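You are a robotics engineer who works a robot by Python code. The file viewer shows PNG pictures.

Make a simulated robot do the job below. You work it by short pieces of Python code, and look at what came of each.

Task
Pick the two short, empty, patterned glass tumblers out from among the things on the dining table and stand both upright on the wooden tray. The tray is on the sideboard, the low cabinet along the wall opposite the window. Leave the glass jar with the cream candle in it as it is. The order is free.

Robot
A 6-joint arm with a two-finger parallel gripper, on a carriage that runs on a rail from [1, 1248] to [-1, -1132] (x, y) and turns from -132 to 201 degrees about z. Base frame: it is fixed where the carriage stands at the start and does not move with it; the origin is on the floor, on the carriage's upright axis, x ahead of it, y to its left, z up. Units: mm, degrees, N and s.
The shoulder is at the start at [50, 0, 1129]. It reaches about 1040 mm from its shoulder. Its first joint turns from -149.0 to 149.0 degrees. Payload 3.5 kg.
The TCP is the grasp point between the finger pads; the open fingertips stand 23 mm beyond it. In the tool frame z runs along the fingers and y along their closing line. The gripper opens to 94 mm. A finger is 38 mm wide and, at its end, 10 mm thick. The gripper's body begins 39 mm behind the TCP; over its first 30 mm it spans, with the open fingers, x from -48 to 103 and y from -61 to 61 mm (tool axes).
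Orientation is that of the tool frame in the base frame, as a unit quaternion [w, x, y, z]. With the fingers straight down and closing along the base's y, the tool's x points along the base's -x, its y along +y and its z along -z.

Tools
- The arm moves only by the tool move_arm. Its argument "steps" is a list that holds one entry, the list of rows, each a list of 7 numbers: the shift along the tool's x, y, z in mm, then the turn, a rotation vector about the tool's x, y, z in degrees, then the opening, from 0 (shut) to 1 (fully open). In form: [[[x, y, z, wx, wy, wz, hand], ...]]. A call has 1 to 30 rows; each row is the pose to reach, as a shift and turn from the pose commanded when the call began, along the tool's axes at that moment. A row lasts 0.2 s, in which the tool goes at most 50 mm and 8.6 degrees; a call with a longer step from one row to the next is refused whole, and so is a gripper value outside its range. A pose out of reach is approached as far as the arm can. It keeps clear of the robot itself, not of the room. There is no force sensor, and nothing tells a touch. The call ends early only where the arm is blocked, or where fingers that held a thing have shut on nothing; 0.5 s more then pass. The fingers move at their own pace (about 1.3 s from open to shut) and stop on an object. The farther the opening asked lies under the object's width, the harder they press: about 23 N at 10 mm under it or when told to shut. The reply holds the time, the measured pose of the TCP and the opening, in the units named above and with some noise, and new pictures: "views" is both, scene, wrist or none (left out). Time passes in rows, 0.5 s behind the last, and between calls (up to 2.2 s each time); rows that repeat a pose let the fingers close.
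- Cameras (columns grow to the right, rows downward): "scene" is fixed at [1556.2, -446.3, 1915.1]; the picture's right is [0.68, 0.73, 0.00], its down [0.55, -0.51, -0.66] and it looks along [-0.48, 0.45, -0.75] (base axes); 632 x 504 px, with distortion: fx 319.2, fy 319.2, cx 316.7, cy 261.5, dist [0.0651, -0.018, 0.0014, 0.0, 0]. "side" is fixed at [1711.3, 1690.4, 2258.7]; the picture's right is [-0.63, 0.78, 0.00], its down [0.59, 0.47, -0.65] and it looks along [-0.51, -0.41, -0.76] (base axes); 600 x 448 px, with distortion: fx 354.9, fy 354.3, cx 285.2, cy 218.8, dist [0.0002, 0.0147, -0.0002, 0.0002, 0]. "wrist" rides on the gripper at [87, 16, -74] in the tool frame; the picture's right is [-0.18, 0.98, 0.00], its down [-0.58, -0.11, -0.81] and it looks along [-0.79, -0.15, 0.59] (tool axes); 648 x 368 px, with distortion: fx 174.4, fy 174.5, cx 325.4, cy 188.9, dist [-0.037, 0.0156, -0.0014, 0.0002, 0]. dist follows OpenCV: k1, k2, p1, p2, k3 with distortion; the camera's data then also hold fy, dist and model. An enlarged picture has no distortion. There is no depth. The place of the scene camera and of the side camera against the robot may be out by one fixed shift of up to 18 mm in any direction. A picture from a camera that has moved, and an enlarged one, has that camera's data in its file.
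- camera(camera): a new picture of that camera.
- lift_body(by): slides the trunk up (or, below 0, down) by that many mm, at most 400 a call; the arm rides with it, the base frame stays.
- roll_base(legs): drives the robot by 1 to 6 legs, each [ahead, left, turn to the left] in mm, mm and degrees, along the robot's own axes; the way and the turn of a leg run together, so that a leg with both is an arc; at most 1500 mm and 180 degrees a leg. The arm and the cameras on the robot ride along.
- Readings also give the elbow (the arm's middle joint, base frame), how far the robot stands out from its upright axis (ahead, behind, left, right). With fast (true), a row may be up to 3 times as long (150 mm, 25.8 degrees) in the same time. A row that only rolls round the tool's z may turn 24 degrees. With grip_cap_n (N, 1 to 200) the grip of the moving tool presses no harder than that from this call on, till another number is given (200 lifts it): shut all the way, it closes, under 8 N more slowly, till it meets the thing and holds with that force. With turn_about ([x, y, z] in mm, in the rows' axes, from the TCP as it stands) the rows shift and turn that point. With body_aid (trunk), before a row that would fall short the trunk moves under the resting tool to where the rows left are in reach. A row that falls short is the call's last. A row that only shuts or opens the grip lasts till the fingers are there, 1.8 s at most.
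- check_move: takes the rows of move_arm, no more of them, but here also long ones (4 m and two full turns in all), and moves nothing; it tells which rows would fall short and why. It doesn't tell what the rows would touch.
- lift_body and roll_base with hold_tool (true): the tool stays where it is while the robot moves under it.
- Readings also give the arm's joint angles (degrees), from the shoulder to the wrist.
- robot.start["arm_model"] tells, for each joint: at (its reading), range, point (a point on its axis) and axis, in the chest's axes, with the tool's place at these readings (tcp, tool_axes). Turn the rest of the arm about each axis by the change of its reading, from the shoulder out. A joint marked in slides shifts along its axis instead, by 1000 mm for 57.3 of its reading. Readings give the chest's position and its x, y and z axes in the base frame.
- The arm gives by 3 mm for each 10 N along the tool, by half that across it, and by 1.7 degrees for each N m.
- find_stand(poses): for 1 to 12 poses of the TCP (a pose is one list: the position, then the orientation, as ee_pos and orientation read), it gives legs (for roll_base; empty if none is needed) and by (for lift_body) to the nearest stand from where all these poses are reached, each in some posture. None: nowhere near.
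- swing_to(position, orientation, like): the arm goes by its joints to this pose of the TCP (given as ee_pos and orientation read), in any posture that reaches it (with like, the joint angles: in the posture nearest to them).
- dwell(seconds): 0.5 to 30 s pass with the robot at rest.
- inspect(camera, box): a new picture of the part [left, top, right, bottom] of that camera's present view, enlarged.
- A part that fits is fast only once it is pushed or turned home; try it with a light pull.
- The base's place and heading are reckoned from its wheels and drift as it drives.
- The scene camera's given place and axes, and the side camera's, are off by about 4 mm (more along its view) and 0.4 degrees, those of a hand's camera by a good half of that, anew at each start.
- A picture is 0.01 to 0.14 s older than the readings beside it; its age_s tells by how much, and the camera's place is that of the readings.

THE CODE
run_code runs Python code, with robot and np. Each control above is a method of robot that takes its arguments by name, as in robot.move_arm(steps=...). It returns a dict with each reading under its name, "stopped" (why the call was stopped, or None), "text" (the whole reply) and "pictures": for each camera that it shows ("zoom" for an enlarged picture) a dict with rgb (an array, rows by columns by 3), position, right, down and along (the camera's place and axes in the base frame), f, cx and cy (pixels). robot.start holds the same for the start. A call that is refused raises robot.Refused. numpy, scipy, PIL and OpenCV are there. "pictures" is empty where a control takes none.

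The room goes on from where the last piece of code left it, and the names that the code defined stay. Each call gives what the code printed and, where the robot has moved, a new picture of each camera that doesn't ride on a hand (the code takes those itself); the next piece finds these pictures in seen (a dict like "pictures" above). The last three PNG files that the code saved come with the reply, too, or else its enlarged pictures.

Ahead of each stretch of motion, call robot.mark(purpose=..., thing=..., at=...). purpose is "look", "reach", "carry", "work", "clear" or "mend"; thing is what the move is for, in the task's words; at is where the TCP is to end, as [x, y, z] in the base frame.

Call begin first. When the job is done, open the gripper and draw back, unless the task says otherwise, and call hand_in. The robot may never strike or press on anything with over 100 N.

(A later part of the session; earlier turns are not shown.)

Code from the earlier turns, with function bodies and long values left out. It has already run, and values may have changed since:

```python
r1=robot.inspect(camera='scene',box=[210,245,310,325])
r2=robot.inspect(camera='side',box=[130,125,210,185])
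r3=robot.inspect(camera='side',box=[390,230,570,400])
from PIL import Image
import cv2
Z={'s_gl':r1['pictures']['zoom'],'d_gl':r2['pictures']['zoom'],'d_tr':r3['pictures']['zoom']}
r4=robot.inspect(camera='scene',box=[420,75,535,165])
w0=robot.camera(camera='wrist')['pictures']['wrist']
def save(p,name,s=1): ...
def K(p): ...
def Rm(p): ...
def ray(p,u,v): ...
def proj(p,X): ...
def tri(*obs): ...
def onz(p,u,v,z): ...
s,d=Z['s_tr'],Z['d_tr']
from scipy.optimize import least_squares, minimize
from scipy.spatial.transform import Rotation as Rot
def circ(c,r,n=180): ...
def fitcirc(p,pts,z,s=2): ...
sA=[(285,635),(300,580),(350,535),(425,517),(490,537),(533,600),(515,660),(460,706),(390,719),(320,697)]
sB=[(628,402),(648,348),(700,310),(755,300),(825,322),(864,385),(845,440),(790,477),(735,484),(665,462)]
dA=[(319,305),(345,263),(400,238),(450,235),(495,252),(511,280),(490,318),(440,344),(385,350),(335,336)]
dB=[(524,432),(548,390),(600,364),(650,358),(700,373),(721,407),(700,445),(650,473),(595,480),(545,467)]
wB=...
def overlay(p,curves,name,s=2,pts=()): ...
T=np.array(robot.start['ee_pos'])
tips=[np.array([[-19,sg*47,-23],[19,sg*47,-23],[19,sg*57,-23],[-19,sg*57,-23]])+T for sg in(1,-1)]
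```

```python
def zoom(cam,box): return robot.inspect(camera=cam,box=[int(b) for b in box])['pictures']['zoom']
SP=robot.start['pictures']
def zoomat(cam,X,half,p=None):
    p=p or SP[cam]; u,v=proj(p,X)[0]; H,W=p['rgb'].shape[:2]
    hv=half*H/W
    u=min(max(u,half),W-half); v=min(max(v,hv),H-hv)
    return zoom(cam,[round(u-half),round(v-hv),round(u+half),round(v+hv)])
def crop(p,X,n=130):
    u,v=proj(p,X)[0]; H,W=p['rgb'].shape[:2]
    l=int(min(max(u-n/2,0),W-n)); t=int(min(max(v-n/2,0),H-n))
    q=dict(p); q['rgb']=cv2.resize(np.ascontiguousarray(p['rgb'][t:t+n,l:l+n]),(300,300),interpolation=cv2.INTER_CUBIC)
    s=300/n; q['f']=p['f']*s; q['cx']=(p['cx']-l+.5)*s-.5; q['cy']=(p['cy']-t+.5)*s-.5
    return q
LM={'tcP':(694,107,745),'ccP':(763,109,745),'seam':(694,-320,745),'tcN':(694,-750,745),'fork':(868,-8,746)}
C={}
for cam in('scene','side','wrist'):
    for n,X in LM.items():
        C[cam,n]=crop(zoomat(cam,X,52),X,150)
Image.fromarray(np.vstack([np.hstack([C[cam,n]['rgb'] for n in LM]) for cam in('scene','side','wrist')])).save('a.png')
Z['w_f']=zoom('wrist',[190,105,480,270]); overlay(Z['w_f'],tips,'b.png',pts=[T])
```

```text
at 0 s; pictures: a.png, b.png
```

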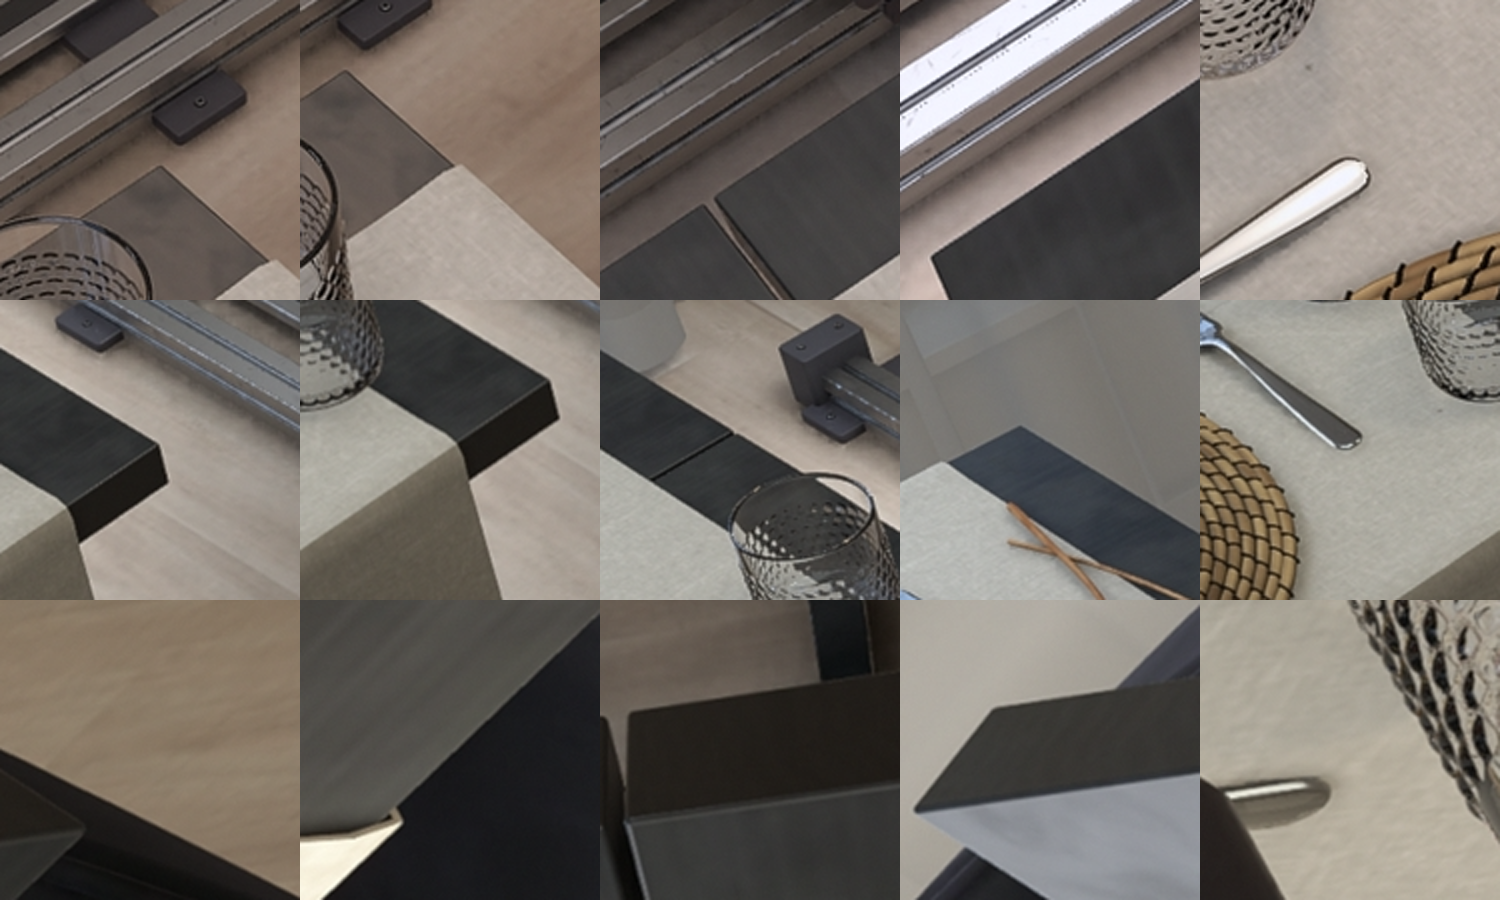

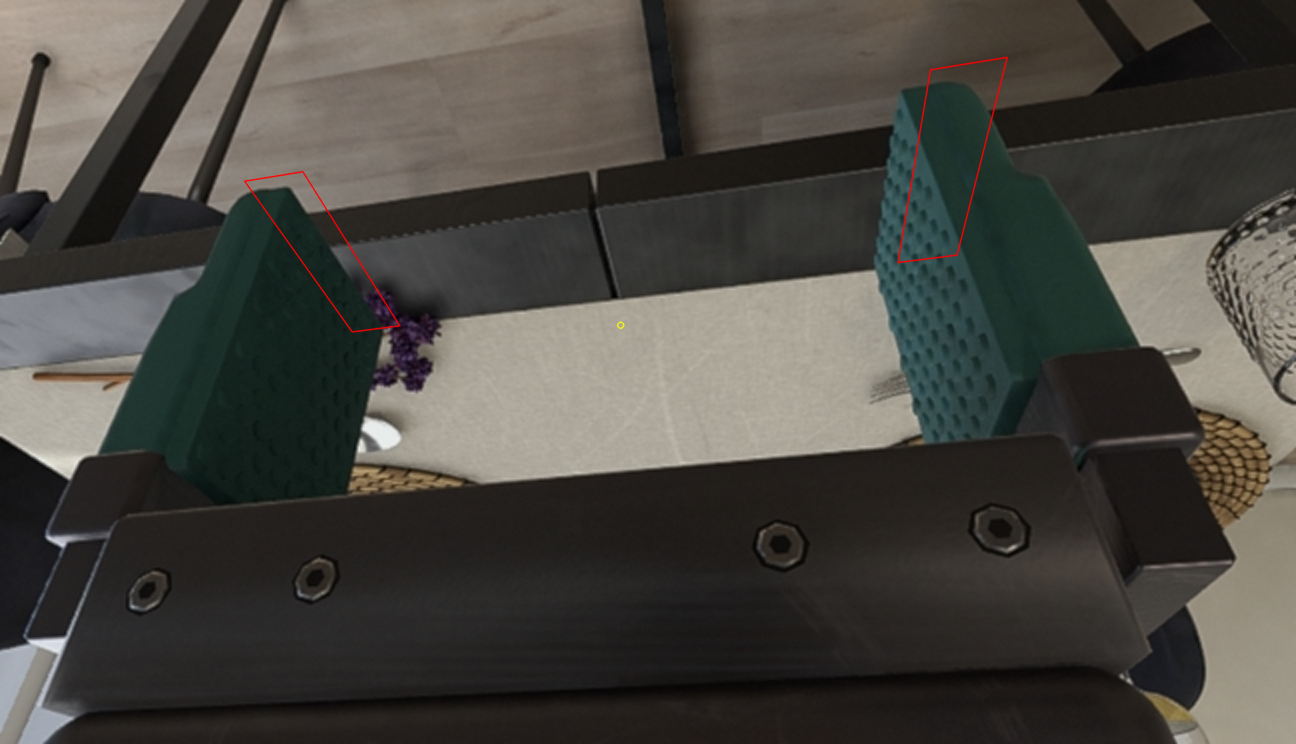

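```python
def h(u,v,s=2): return ((u+.5)/s-.5,(v+.5)/s-.5)
R0=np.diag([-1.,1,-1]); T0=np.array([545.9,-306.8,956.9])
obs=[]  # cam,pic,name,u,v,sigma px
for cam,dd in {'scene':dict(tcP=(162,166),ccP=(160,165),seam=(116,198),tcN=(31,257),fork=(165,165)),
 'side':dict(tcP=(160,145),ccP=(159,143),seam=(136,133),tcN=(121,126),fork=(157,145)),
 'wrist':dict(tcP=(85,230),ccP=(102,222),seam=(28,220),tcN=(16,210),fork=(128,190))}.items():
    for n,uv in dd.items(): obs.append((cam,C[cam,n],n,*uv,(2.5 if n in('tcP','seam','tcN') else 5)*(4 if (cam,n)==('wrist','fork') else 1)))
obs+=[('scene',C['scene','fork'],'speck',108,66,2),('side',C['side','fork'],'speck',184,110,2)]
for n,a,b in [('FL',(187,506),(233,86)),('BL',(447,362),(411,180)),('BR',(1110,603),(316,410)),('FR',(868,778),(114,287)),('cabFR',(812,884),(83,278)),('mill1',(270,126),(428,63)),('mill2',(383,172),(405,96))]:
    obs+=[('scene',Z['s_tr'],n,*h(*a),1.5),('side',Z['d_tr'],n,*b,1.5)]
names=sorted({o[2] for o in obs})
X0=np.array([tri(*[(o[1],o[3],o[4]) for o in obs if o[2]==n])[0] for n in names])
def corr(p,dp,dr):
    q=dict(p); Rr=Rot.from_rotvec(np.radians(dr)).as_matrix()
    q['position']=np.array(p['position'])+dp
    for k in('right','down','along'): q[k]=Rr@np.array(p[k])
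    return q
def fix(cam,p,x):
    if cam=='scene': return corr(p,x[0:3]+x[3:6],x[6:9])
    if cam=='side': return corr(p,x[0:3]+x[9:12],x[12:15])
    M=Rm(p).T
    return corr(p,M@x[15:18],M@x[18:21])
def onz_(p,u,v,z):
    o,d=ray(p,u,v);return o+d*(z-o[2])/d[2]
def res(x):
    r=[x[0:3]/8,x[3:6]/4,x[6:9]/.35,x[9:12]/4,x[12:15]/.35,x[15:18]/2.2,x[18:21]/.22]
    xs,y1,y2,zs,tb=x[21:26]; ax,ay,bx,by,zr,rr=x[26:32]; P=dict(zip(names,x[32:].reshape(-1,3)))
    for cam,p,n,u,v,sg in obs: r.append((proj(fix(cam,p,x),P[n])[0]-(u,v))/sg)
    tw=lambda t:T0+R0@np.array(t,float)
    def add(cam,p,X,uv,sg): r.append((proj(fix(cam,p,x),X)[0]-h(*uv))/sg)
    for yy,a,b in zip((-y1,-y2,y2,y1),[(148,591),(316,579),(780,545),(999,529)],[(511,691),(573,657),(722,576),(781,544)]):
        add('wrist',Z['w_f'],tw((xs,yy,zs)),a,1.5); add('scene',Z['s_h'],tw((-xs,yy,zs)),b,1)
    for t,uv in [((19,47,23),(903,90)),((-19,47,23),(876,268)),((19,-47,23),(290,188)),((-19,-47,23),(380,335))]: add('wrist',Z['w_f'],tw(t),uv,3)
    add('scene',Z['s_h'],tw((-19,-47,23)),(564,854),1.5);add('scene',Z['s_h'],tw((-19,47,23)),(875,679),1.5)
    add('side',Z['d_h'],tw((-19,56,22)),(580,744),2);add('side',Z['d_h'],tw((19,56,22)),(647,711),2)
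    B=T0+[0,0,172]+tb*np.array([.5273,.8497,0]); add('scene',Z['s_h'],B,(587,220),1.5);add('side',Z['d_h'],B,(428,322),1.5)
    for cam,p,pts,c in [('scene',Z['s_gl'],sA,(ax,ay)),('scene',Z['s_gl'],sB,(bx,by)),('side',Z['d_gl'],dA,(ax,ay)),('side',Z['d_gl'],dB,(bx,by)),('wrist',Z['w_gl'],wB,(bx,by))]:
        q=fix(cam,p,x); r.append(np.array([np.linalg.norm(onz_(q,*h(*uv),zr)[:2]-c)-rr for uv in pts])/1.5)
    r.append(np.array([P['tcP'][2]-P['tcN'][2],P['tcP'][2]-P['seam'][2],P['FL'][2]-P['BL'][2],P['FL'][2]-P['BR'][2],P['FL'][2]-P['FR'][2],P['mill1'][2]-P['mill2'][2]])/.7)
    return np.concatenate(r)
x0=np.r_[np.zeros(21),18,45,25,-48,45,772,-142,772,-2,825,41,X0.ravel()]
sol=least_squares(res,x0); xb=sol.x
np.set_printoptions(suppress=True,precision=2,linewidth=150)
sd=np.sqrt(np.diag(np.linalg.inv(sol.jac.T@sol.jac)))
print(sol.cost,len(sol.fun)); print(xb[:21].reshape(-1,3)); print(xb[21:26]); print('glasses',xb[26:32],sd[26:32])
for n,X,s_ in zip(names,xb[32:].reshape(-1,3),sd[32:].reshape(-1,3)): print(n,X,s_)
for k in ('w_f','w_gl'): print(Z[k]['position'],Z[k]['along'])
zt=xb[32:].reshape(-1,3)[names.index('speck')][2]
def gl(c,zr=xb[30]): return [circ((*c,zr),41),circ((*c,zt+12),43),circ((*c,zt+40),43)]
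cs=gl(xb[26:28])+gl(xb[28:30])
overlay(fix('scene',Z['s_gl'],xb),cs,'a.png');overlay(fix('side',Z['d_gl'],xb),cs,'b.png');overlay(fix('wrist',Z['w_gl'],xb),cs[3:],'c.png')
```

```text
98.73186284456659 177
[[ 2.36 -5.21  5.37]
 [ 2.83 -0.51  6.31]
 [ 0.11  0.04 -0.14]
 [-2.24 -0.79 -4.96]
 [-0.06 -0.28 -0.03]
 [ 3.32 -1.42 -3.5 ]
 [-0.07 -0.08 -0.07]]
[ 25.96  39.32  21.58 -47.51  38.12]
glasses [ 778.21 -142.57  778.18   -2.28  827.45   41.29] [1.08 0.88 1.18 0.97 0.84 0.23]
BL [ 494.72 2014.58  855.48] [6.15 5.72 4.88]
BR [ 949.35 2013.39  855.25] [5.52 5.65 4.9 ]
FL [ 493.   1711.93  855.15] [5.48 4.94 4.82]
FR [ 952.09 1710.02  854.7 ] [4.92 4.83 4.79]
cabFR [ 955.53 1667.46  808.31] [4.81 4.78 4.69]
ccP [770.04 108.85 750.66] [1.69 1.66 1.44]
fork [875.08  -7.02 750.75] [2.23 1.87 2.55]
mill1 [ 362.53 1942.66  986.81] [6.32 5.58 4.92]
mill2 [ 452.65 1931.71  986.77] [6.12 5.51 4.92]
seam [ 700.12 -339.19  748.66] [0.92 0.65 0.99]
speck [845.34  -3.24 771.66] [1.53 1.2  1.48]
tcN [ 699.85 -789.24  748.6 ] [1.31 1.74 1.04]
tcP [701.06 107.75 748.69] [1.33 1.29 0.94]
[ 459.9 -292.5 1030.6] [ 0.79 -0.15 -0.59]
[ 459.9 -292.5 1030.6] [ 0.79 -0.15 -0.59]
at 0 s; pictures: a.png, b.png, c.png
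```

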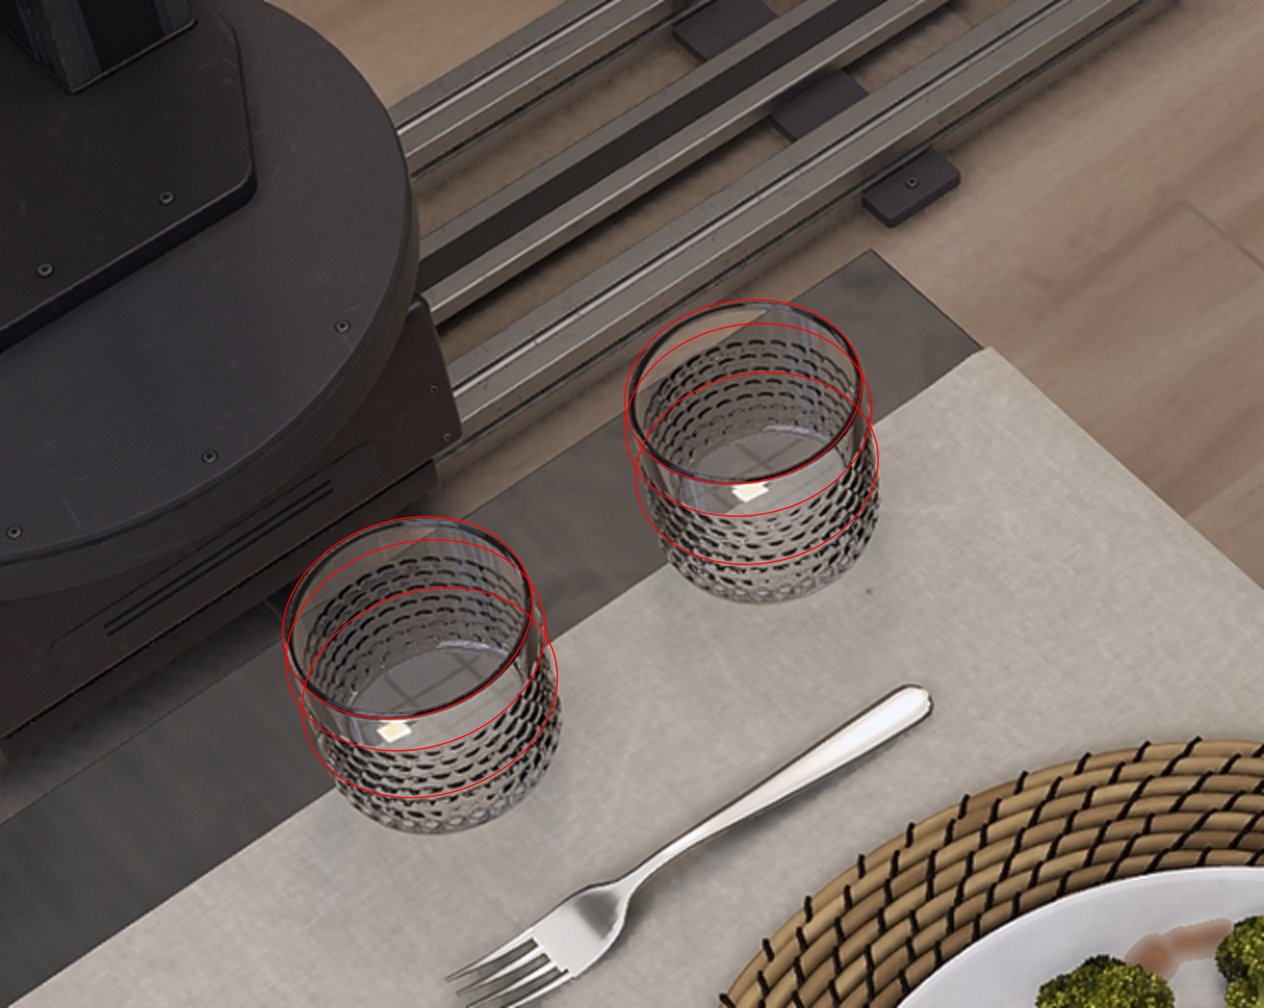

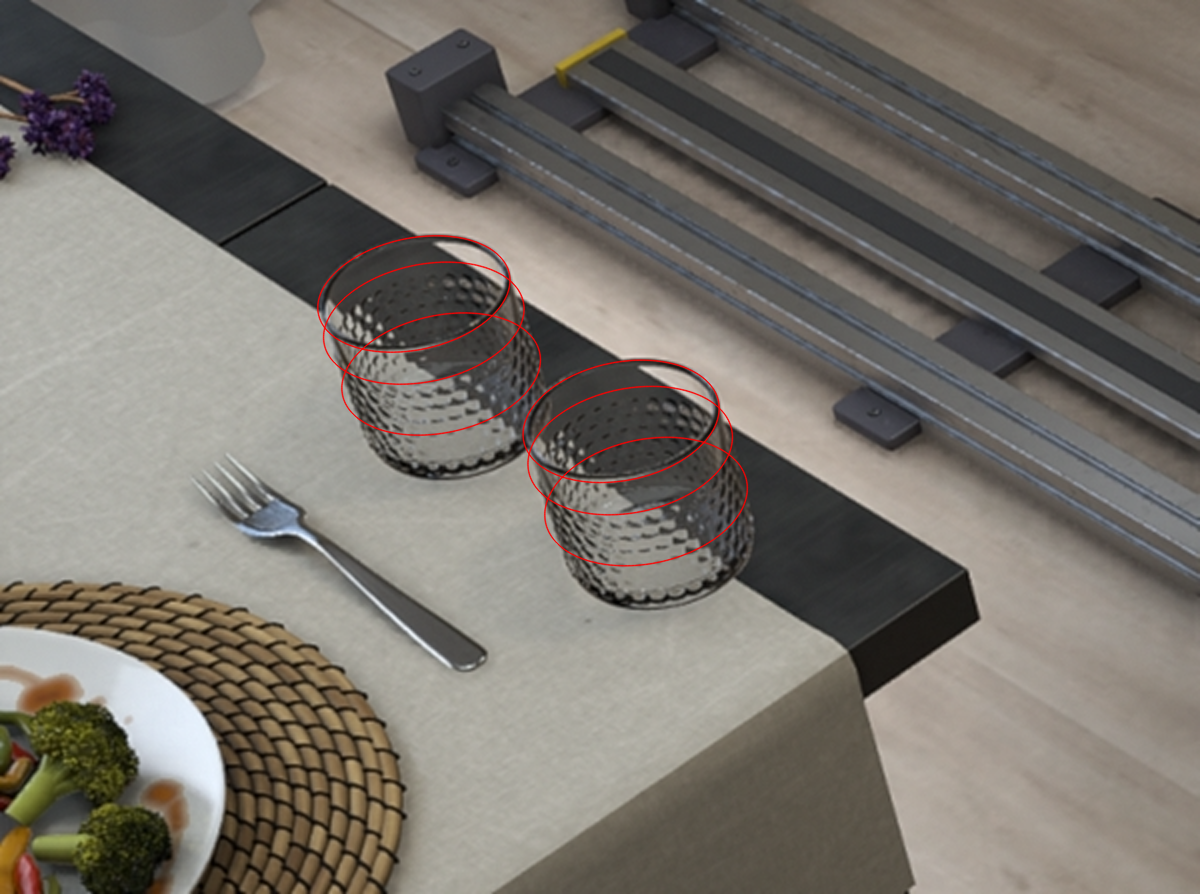

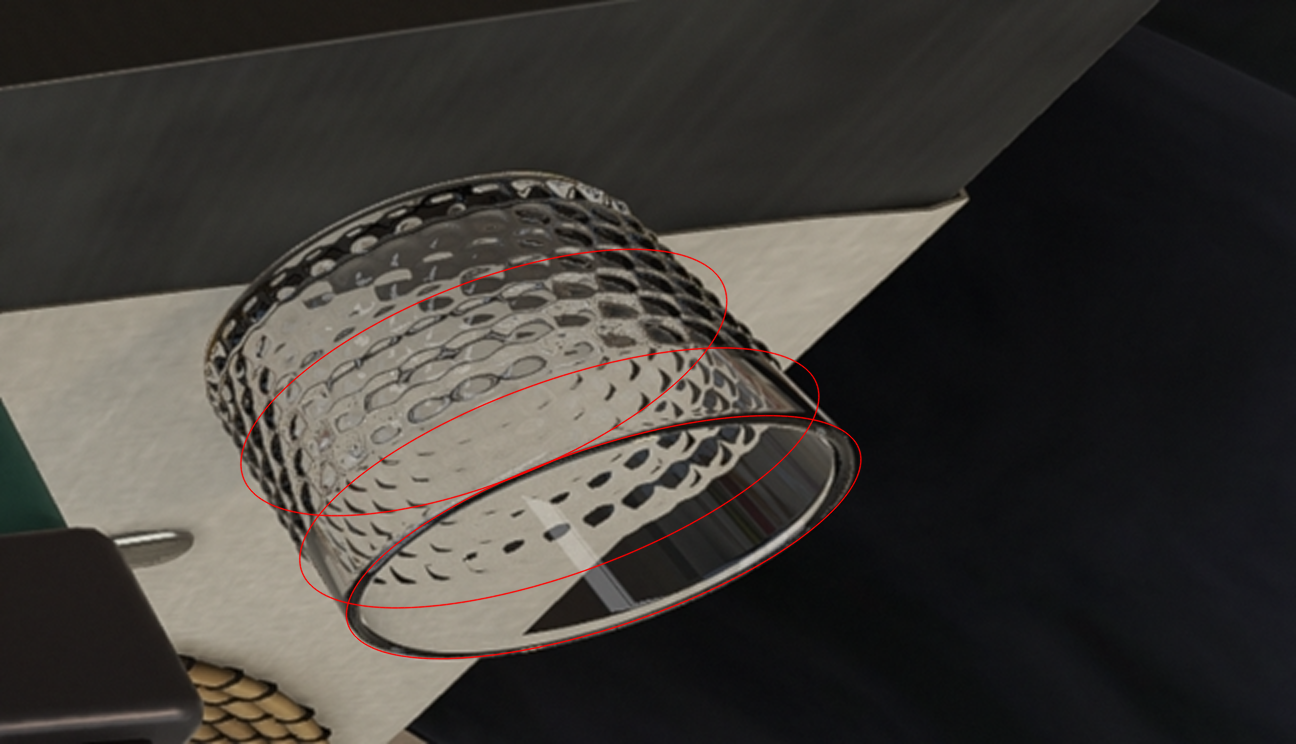

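```python
obs=[o for o in obs if o[2]!='speck']
names=sorted({o[2] for o in obs})
X0=np.array([tri(*[(o[1],o[3],o[4]) for o in obs if o[2]==n])[0] for n in names])
x0=np.r_[np.zeros(21),18,45,25,-48,45,772,-142,772,-2,825,41,X0.ravel()]
sol=least_squares(res,x0,loss='soft_l1',f_scale=1.5); xb=sol.x
sd=np.sqrt(np.diag(np.linalg.inv(sol.jac.T@sol.jac)))
print(sol.cost,len(sol.fun)); print(xb[:21].reshape(-1,3)); print(xb[21:26]); print('glasses',xb[26:32],sd[26:32])
for n,X,s_ in zip(names,xb[32:].reshape(-1,3),sd[32:].reshape(-1,3)): print(n,X,s_)
print(sol.fun[21:21+2*len(obs)].round(1)); print(sol.fun[21+2*len(obs):].round(1))
def gl(c,zr=xb[30]): return [circ((*c,zr),40.3),circ((*c,zr-66),42.5),circ((*c,zr-35),42.5),circ((*c,zr-77),38)]
cs=gl(xb[26:28])+gl(xb[28:30])
overlay(fix('scene',Z['s_gl'],xb),cs,'a.png');overlay(fix('wrist',Z['w_gl'],xb),cs[4:],'c.png')
for P in ([[590,1810,880,0,0,1,0],[720,1810,880,0,0,1,0]],[[620,1840,880,0,0,1,0]],[[778,-142,810,0,0,1,0],[778,-2,810,0,0,1,0]]):
    print(robot.find_stand(poses=P)['text'])
print(robot.check_move(steps=[[[-232,164,70,0,0,0,1],[-232,164,150,0,0,0,1]]])['text'])
```

```text
27.57868020695304 173
[[ 1.39 -4.1   4.71]
 [ 0.6  -0.71  3.29]
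 [ 0.16  0.06 -0.06]
 [-0.25 -0.26 -1.88]
 [ 0.01 -0.22  0.02]
 [ 3.19 -1.37 -3.19]
 [-0.01  0.01 -0.14]]
[ 25.82  39.22  21.53 -47.35  37.99]
glasses [ 777.43 -142.36  777.19   -2.19  827.2    41.22] [1.16 0.96 1.27 1.05 0.89 0.25]
BL [ 488.05 2018.08  853.41] [6.6  6.19 5.27]
BR [ 943.43 2016.95  853.18] [5.8  6.08 5.28]
FL [ 486.66 1713.66  853.25] [5.78 5.27 5.21]
FR [ 944.38 1709.18  853.19] [5.41 5.51 5.2 ]
cabFR [ 949.89 1669.92  805.51] [5.08 5.11 4.97]
ccP [768.57 108.52 750.77] [1.78 1.75 1.49]
fork [873.59  -7.13 750.7 ] [2.32 1.92 2.6 ]
mill1 [ 354.83 1945.77  984.33] [6.67 5.99 5.3 ]
mill2 [ 445.23 1934.8   984.29] [6.46 5.91 5.29]
seam [ 699.57 -338.72  748.92] [0.98 0.68 1.04]
tcN [ 700.01 -787.27  748.98] [1.37 1.97 1.09]
tcP [699.71 107.25 748.94] [1.43 1.41 1.  ]
[-0.4  0.3 -0.1  0.1 -0.5  0.2  0.4  0.4 -0.1 -0.1 -0.6  0.6 -0.6  0.3  0.7  0.3  0.6  0.   0.1  0.2  0.2  0.   0.1 -0.1  0.1  0.2 -0.2  0.2 -0.
  0.3 -0.  -0.2 -0.2  0.1 -0.9 -0.2 -0.2  2.   0.2 -0.1 -0.  -0.2  1.   0.9  0.9 -6.3  0.3  0.3  0.3 -0.5 -0.3 -0.2 -0.1  0.5 -0.  -0.2 -0.1  0.1]
[ 0.  -0.   0.1 -0.3 -0.1 -0.1  0.2 -0.2  0.2 -0.1 -0.2  0.1  0.1 -0.   0.1 -0.1 -1.1 -0.2 -0.7  0.8 -0.2 -0.6  1.  -0.4  0.9  0.3 -0.4  1.  -0.2
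 -0.1 -0.4 -0.9 -0.  -1.5 -0.4 -0.3 -0.4  0.3  0.6  0.  -1.1 -0.4 -0.   0.3 -0.4 -0.7 -0.4 -0.3  0.1 -0.1 -1.  -0.2  0.7  0.6 -0.4 -1.  -0.2 -0.
  0.1 -0.2 -0.7 -0.1  0.1  0.1 -0.2  0.2 -0.1 -0.1 -0.1  0.2 -0.1  0.2 -0.3 -0.2 -0.3  0.   0.   0.7  1.   1.2  0.8  0.  -0.6  0.4  1.4  1.5  0.3
 -0.6 -0.1  0.  -0.2  0.1  0.1  0.1]
legs: None
by: None
legs: None
by: None
legs: None
by: None
would fall short: row 1, 2 (row 1: the arm can't take that pose from this posture; short by 287.0 mm and 0.0 degrees; the last pose is in reach with the trunk moved by -150.0 mm; with body_aid the robot looks for a place from which the rows are in reach)
at 0 s; pictures: scene, side, a.png, c.png
```

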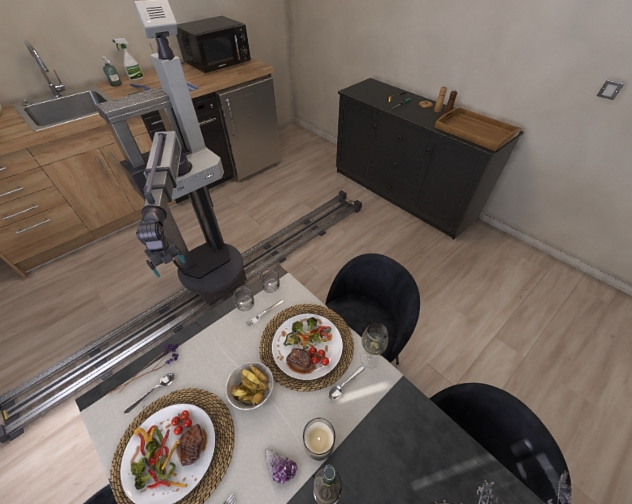

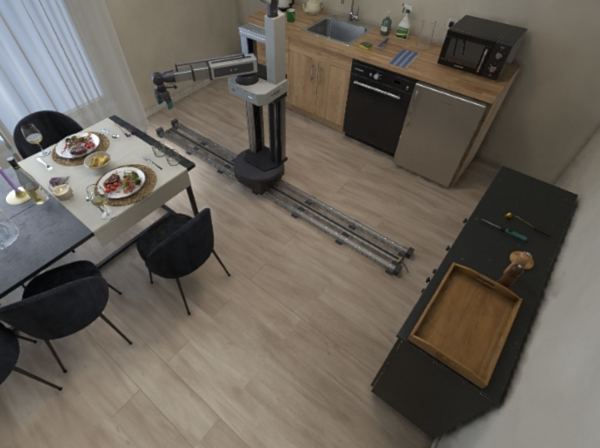

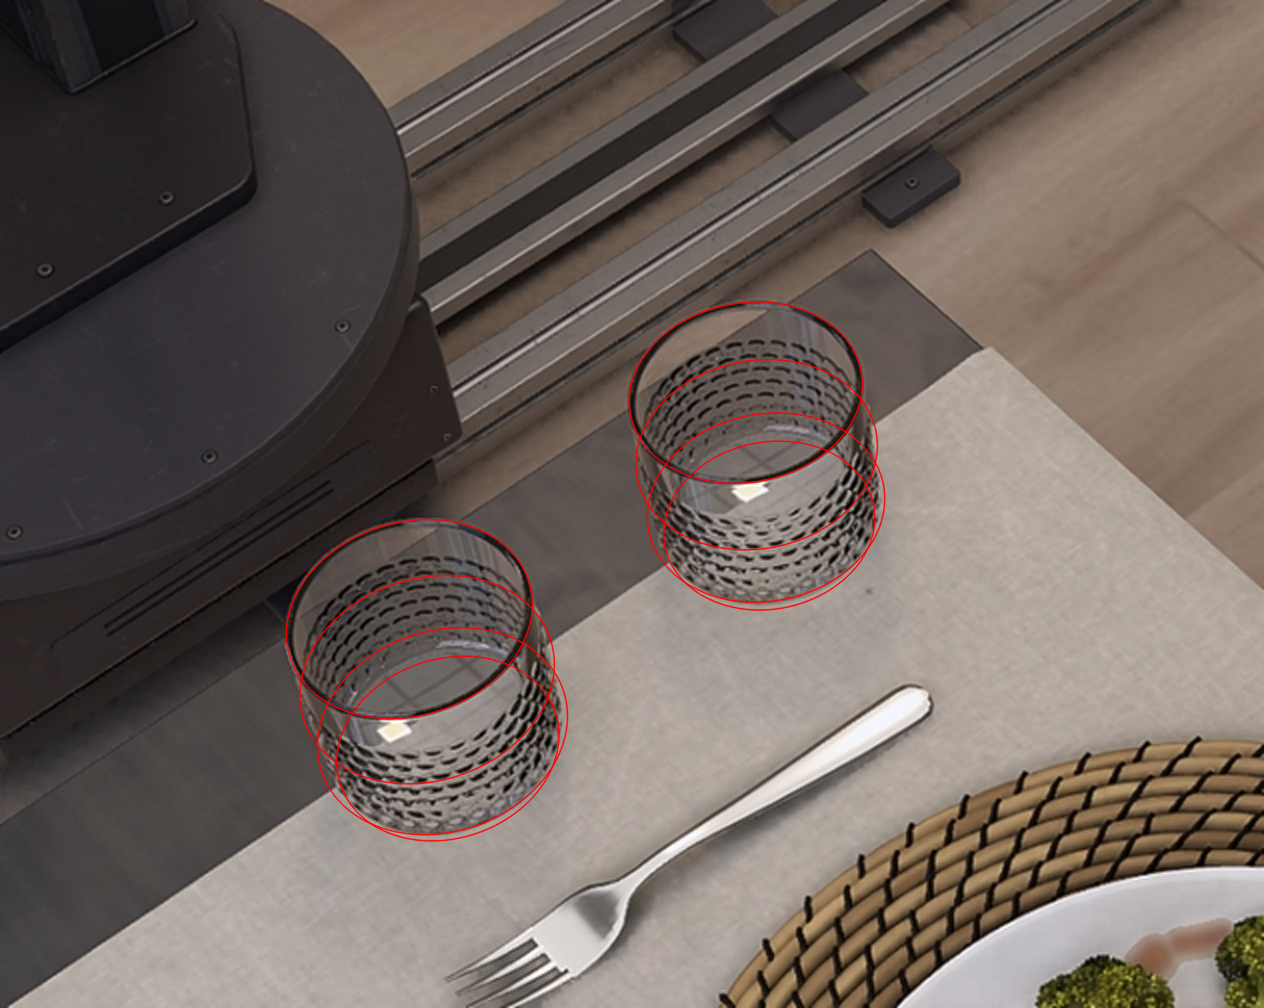

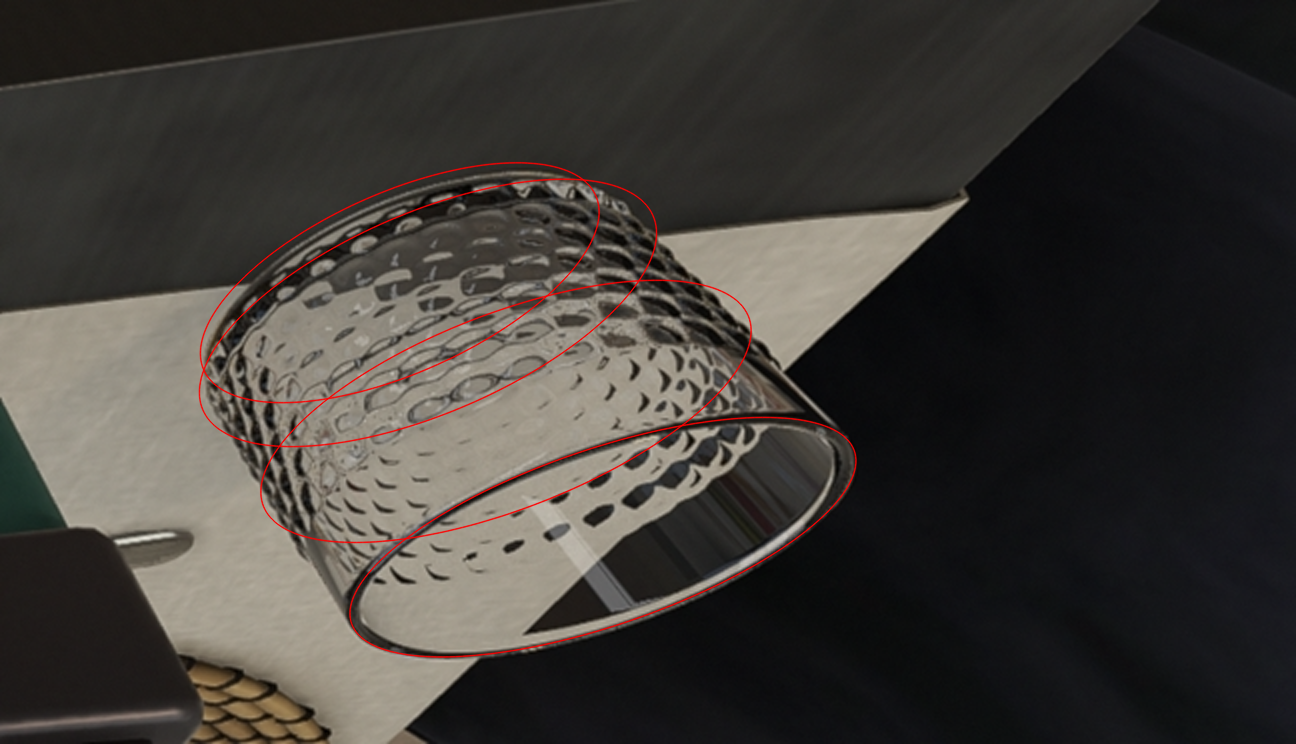

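```python
for row in ([-232,164,0,0,0,0,1],[-232,164,10,0,0,0,1],[-232,164,30,0,0,0,1],[0,0,2,0,0,0,1],[0,0,10,0,0,0,1],[0,0,-20,0,0,0,1],[-232,304,0,0,0,45,1],[-390,306,0,0,0,0,1],[-400,306,0,0,0,0,1]):
    print(row,robot.check_move(steps=[[row]])['text'])
for z in (956.9,906.9,856.9):
  for P in ([[590,1810,z,0,0,1,0],[720,1810,z,0,0,1,0]],[[620,1840,z,0,0,1,0]],[[778,-142,z,0,0,1,0],[778,-2,z,0,0,1,0]]):
    print(P,robot.find_stand(poses=P)['text'])
Z['s_ch']=zoom('scene',[300,230,460,358]);Z['d_ch']=zoom('side',[115,185,245,282])
Z['d_tab']=zoom('side',[0,100,200,250])
```

```text
[-232, 164, 0, 0, 0, 0, 1] every row is in reach
[-232, 164, 10, 0, 0, 0, 1] would fall short: row 1 (row 1: the arm can't take that pose from this posture; short by 201.0 mm and 0.0 degrees; no clear posture reaches the last pose from here; with body_aid the robot looks for a place from which the rows are in reach)
[-232, 164, 30, 0, 0, 0, 1] would fall short: row 1 (row 1: the arm can't take that pose from this posture; short by 262.0 mm and 0.0 degrees; no clear posture reaches the last pose from here; with body_aid the robot looks for a place from which the rows are in reach)
[0, 0, 2, 0, 0, 0, 1] every row is in reach
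[0, 0, 10, 0, 0, 0, 1] would fall short: row 1 (row 1: the arm can't take that pose from this posture; short by 10.0 mm and 0.0 degrees; no clear posture reaches the last pose from here; with body_aid the robot looks for a place from which the rows are in reach)
[0, 0, -20, 0, 0, 0, 1] would fall short: row 1 (row 1: the arm can't take that pose from this posture; short by 20.0 mm and 0.0 degrees; no clear posture reaches the last pose from here; with body_aid the robot looks for a place from which the rows are in reach)
[-232, 304, 0, 0, 0, 45, 1] every row is in reach
[-390, 306, 0, 0, 0, 0, 1] would fall short: row 1 (row 1: joint 2, 3 at its end (1 is at the shoulder); short by 16.0 mm and 0.0 degrees; no clear posture reaches the last pose from here; with body_aid the robot looks for a place from which the rows are in reach)
[-400, 306, 0, 0, 0, 0, 1] would fall short: row 1 (row 1: joint 2, 3 at its end (1 is at the shoulder); short by 29.0 mm and 0.0 degrees; no clear posture reaches the last pose from here; with body_aid the robot looks for a place from which the rows are in reach)
[[590, 1810, 956.9, 0, 0, 1, 0], [720, 1810, 956.9, 0, 0, 1, 0]] legs: None
by: None
[[620, 1840, 956.9, 0, 0, 1, 0]] legs: None
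by: None
[[778, -142, 956.9, 0, 0, 1, 0], [778, -2, 956.9, 0, 0, 1, 0]] legs: []
by: 0.0
[[590, 1810, 906.9, 0, 0, 1, 0], [720, 1810, 906.9, 0, 0, 1, 0]] legs: None
by: None
[[620, 1840, 906.9, 0, 0, 1, 0]] legs: None
by: None
[[778, -142, 906.9, 0, 0, 1, 0], [778, -2, 906.9, 0, 0, 1, 0]] legs: None
by: None
[[590, 1810, 856.9, 0, 0, 1, 0], [720, 1810, 856.9, 0, 0, 1, 0]] legs: None
by: None
[[620, 1840, 856.9, 0, 0, 1, 0]] legs: None
by: None
[[778, -142, 856.9, 0, 0, 1, 0], [778, -2, 856.9, 0, 0, 1, 0]] legs: []
by: -100.0
at 0 s; pictures: scene, side, 049_zoom.png, 050_zoom.png, 051_zoom.png
```

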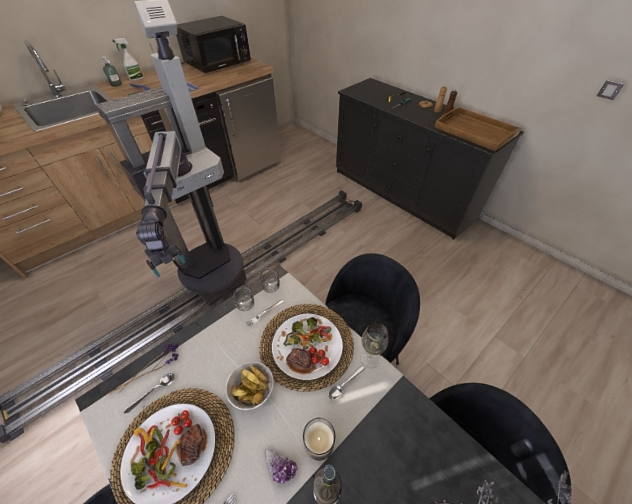

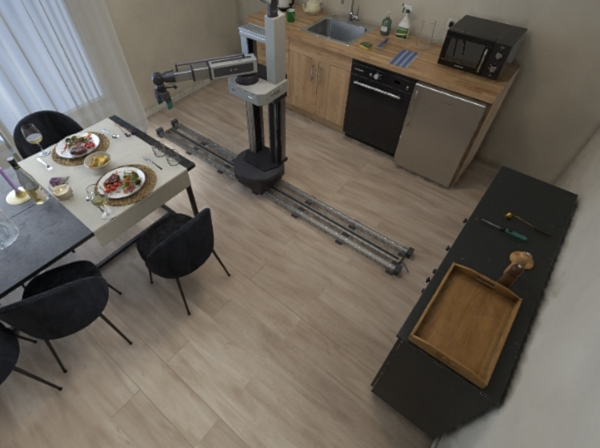

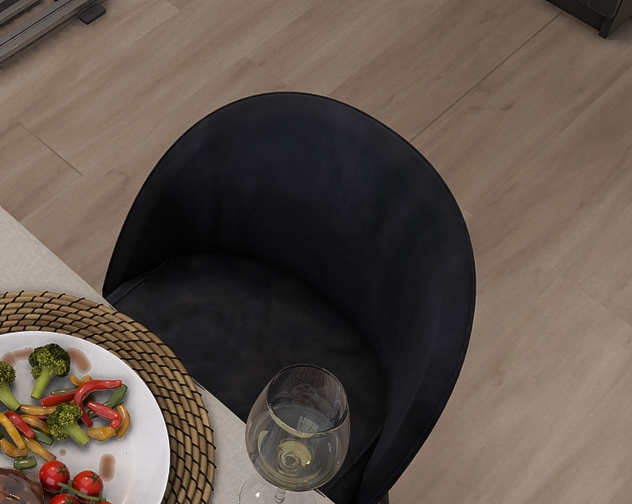

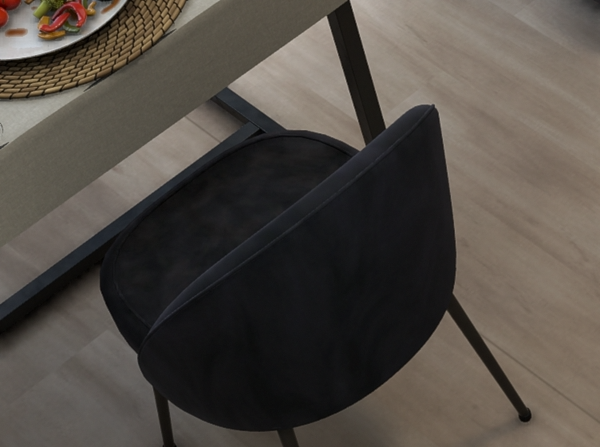

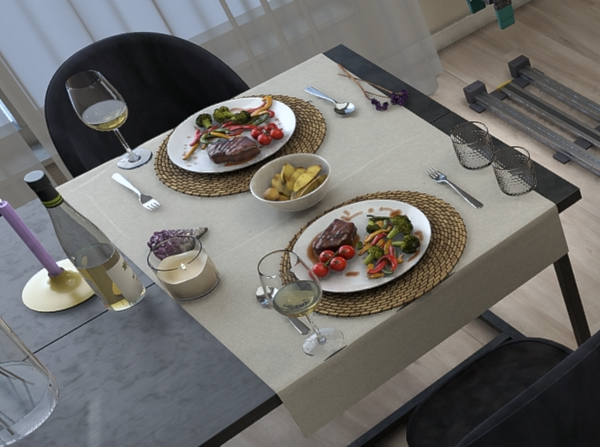

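```python
last=robot.start
def Rq(r):
    w,x,y,z=r['orientation']; return Rot.from_quat([x,y,z,w]).as_matrix()
def profile(L,vmax=46,acc=14):
    for n in range(2,31):
        v=np.minimum(np.minimum(np.arange(1,n+1),np.arange(n,0,-1))*acc-acc/2,vmax)
        if v.sum()>=L: break
    return np.cumsum(v)/v.sum()
def glide(dxy,hand,yaw=0,**kw):
    # level shift in base axes; yaw about the tool's z
    global last
    R=Rq(last); a=np.arctan2(R[1,0],R[0,0]); ex=np.array([np.cos(a),np.sin(a)]); ey=np.array([np.sin(a),-np.cos(a)])
    d=np.array([np.dot(dxy,ex),np.dot(dxy,ey)])
    rows=[[float(d[0]*s),float(d[1]*s),0,0,0,float(yaw*s),hand] for s in profile(np.linalg.norm(d))]
    last=robot.move_arm(steps=[rows],**kw); print(last['text']); return last
GA=xb[26:28].copy();GB=xb[28:30].copy();ZR=xb[30]
robot.mark(purpose='reach',thing='first patterned glass tumbler',at=[float(GA[0]),float(GA[1]),805])
glide(GA-T0[:2],1)
w1=robot.camera(camera='wrist')['pictures']['wrist']
Z['w1']=zoomat('wrist',(*GA,800),110,w1)
overlay(fix('wrist',Z['w1'],xb),gl(GA)[:1]+gl(GB)[:1],'a.png',pts=[(*last['ee_pos'][:2],ZR),(*GA,ZR)])
overlay(fix('wrist',w1,xb),gl(GA)[:1]+gl(GB)[:1],'b.png')
```

```text
t: 2.5
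ee_pos: [777.8, -144.4, 956.4]
orientation: [-0.001, 0.0, 1.0, 0.0]
width: 94.1
joint angles: [11.2, 0.0, 9.7, 9.9, -0.1, -90.0, -11.2]
elbow: [680.0, -124.5, 1127.5]
joints allow a turn about the tool's z of: [180.0, -160.0]
trunk travel left (down, up): [-654.0, 316.0]
robot x, y, heading: [0.3, 1.8, 0.1]
stands out: [826.0, 218.0, 1458.0, 1342.0]
chest position: [0.3, 0.9, 1128.1]
chest axes: [[1.0, 0.0, -0.0001], [0.0, 1.0, 0.0], [0.0001, 0.0, 1.0]]
at 2 s; pictures: scene, side, a.png, b.png
```

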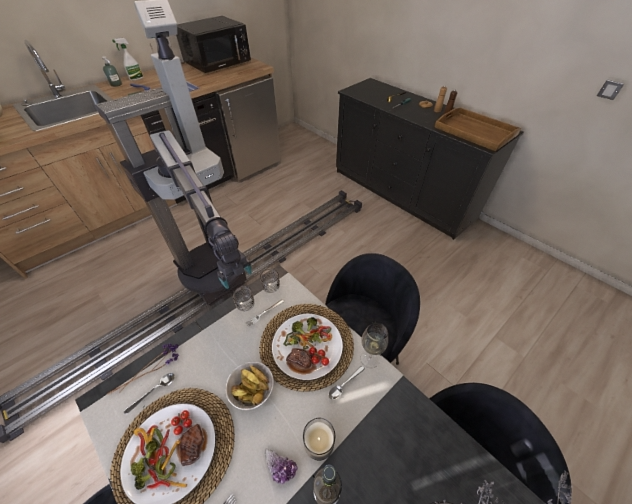

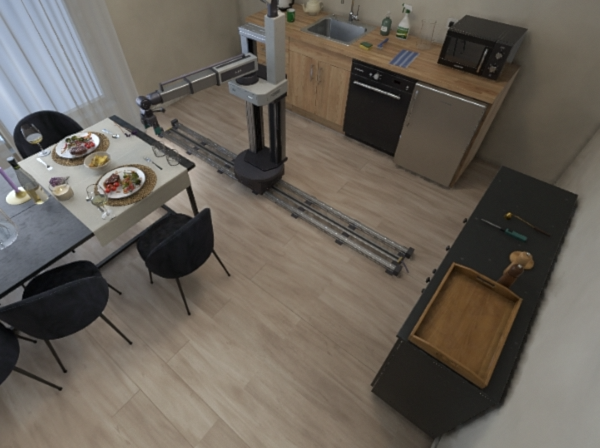

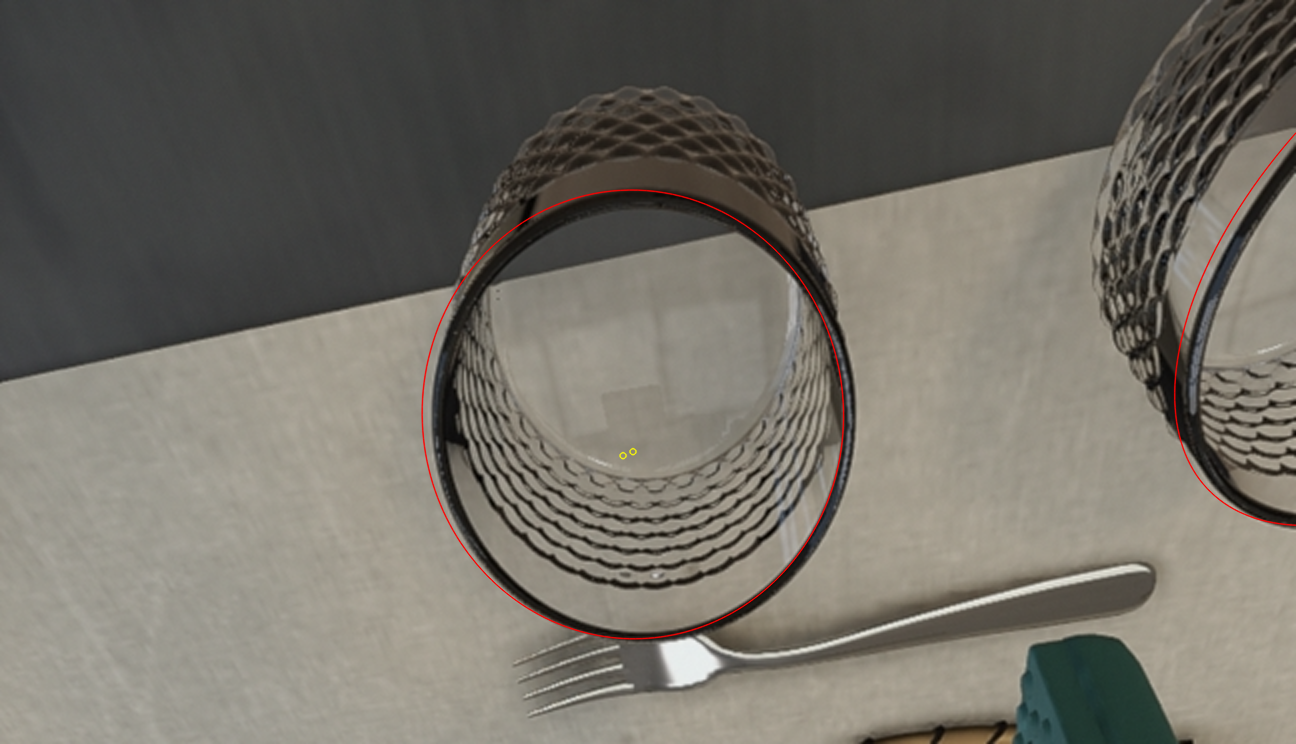

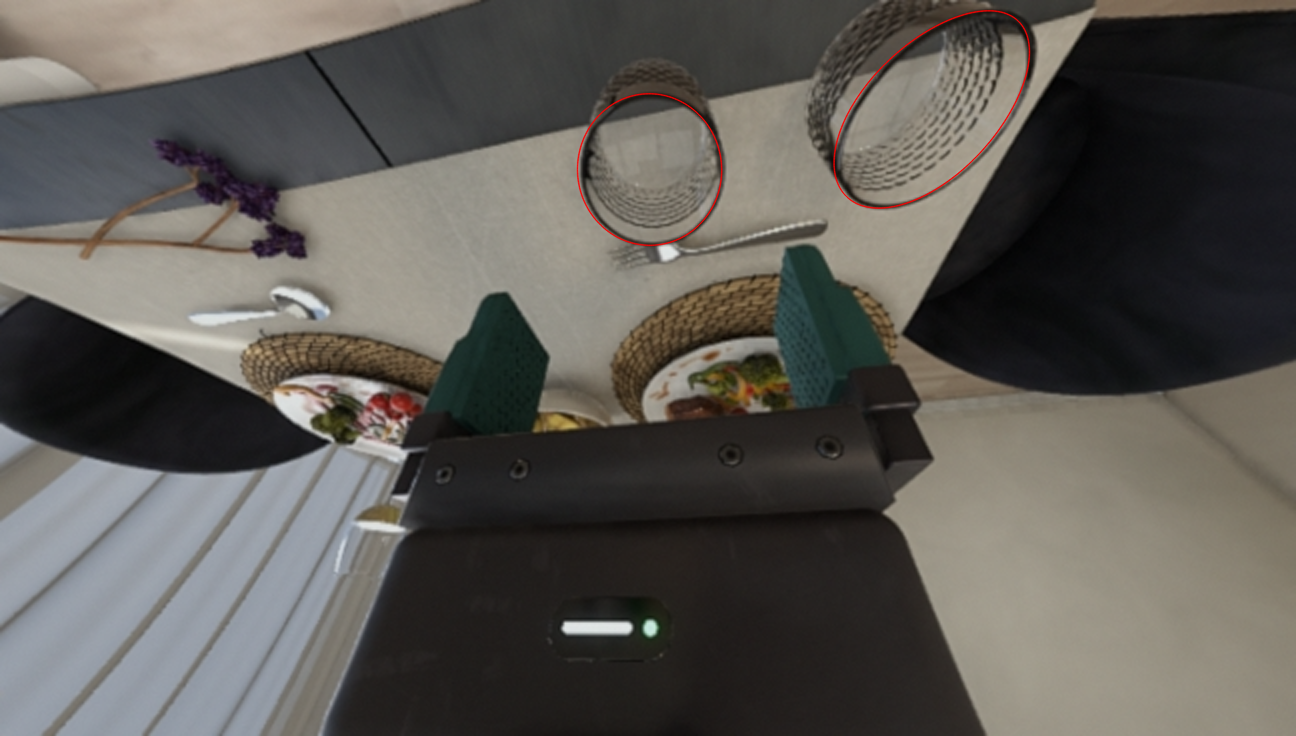

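```python
T1=np.array(last['ee_pos'])
print({k:v for k,v in w1.items() if k!='rgb'})
wA=[(432,420),(450,315),(520,225),(640,189),(760,228),(832,315),(855,410),(835,510),(760,602),(650,640),(530,608),(455,520)]
print(fitcirc(fix('wrist',Z['w1'],xb),wA,ZR))
Z['s_h1']=zoom('scene',[195,225,305,313]);Z['d_h1']=zoom('side',[125,105,205,165])
def tipsat(T): return [np.array([[-19,sg*47,-23],[19,sg*47,-23],[19,sg*57,-23],[-19,sg*57,-23]])+T for sg in(1,-1)]
def screws(T): 
    xs,y1,y2,zs,tb=xb[21:26]; return [T+R0@np.array((-xs,yy,zs)) for yy in(-y1,-y2,y2,y1)]
overlay(fix('scene',Z['s_h1'],xb),tipsat(T1)+gl(GA)[:1],'a.png',pts=screws(T1));overlay(fix('side',Z['d_h1'],xb),tipsat(T1)+gl(GA)[:1],'b.png',pts=screws(T1))
for z in(750,800,850): print(z,onz(fix('scene',Z['s_ch'],xb),290,92,z),onz(fix('scene',Z['s_ch'],xb),420,150,z),onz(fix('side',Z['d_ch'],xb),432,105,z),onz(fix('side',Z['d_ch'],xb),300,205,z))
```

```text
{'position': array([ 690. , -127.7, 1031.8]), 'right': array([0.19, 0.98, 0.  ]), 'down': array([ 0.58, -0.11,  0.81]), 'along': array([ 0.79, -0.15, -0.59]), 'f': 174.4, 'cx': 325.4, 'cy': 188.9, 'fy': 174.5, 'dist': array([-0.04,  0.02, -0.  ,  0.  ,  0.  ]), 'model': 'radial', 'age_s': 0.037}
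(array([ 777.9, -140.6,   40.6]), array([-0.4,  0.2,  0.5, -0.1, -0.2, -0.2,  0.1,  0.1, -0. , -0.1,  0.3, -0.2]))
750 [959.6 495.3 750. ] [1129.7  537.   750. ] [913.6 468.7 750. ] [1123.7  465.3  750. ]
800 [985.2 455.  800. ] [1148.   494.9  800. ] [940. 509. 800.] [1143.2  505.7  800. ]
850 [1010.7  414.7  850. ] [1166.3  452.8  850. ] [966.5 549.3 850. ] [1162.7  546.   850. ]
at 2 s; pictures: a.png, b.png
```

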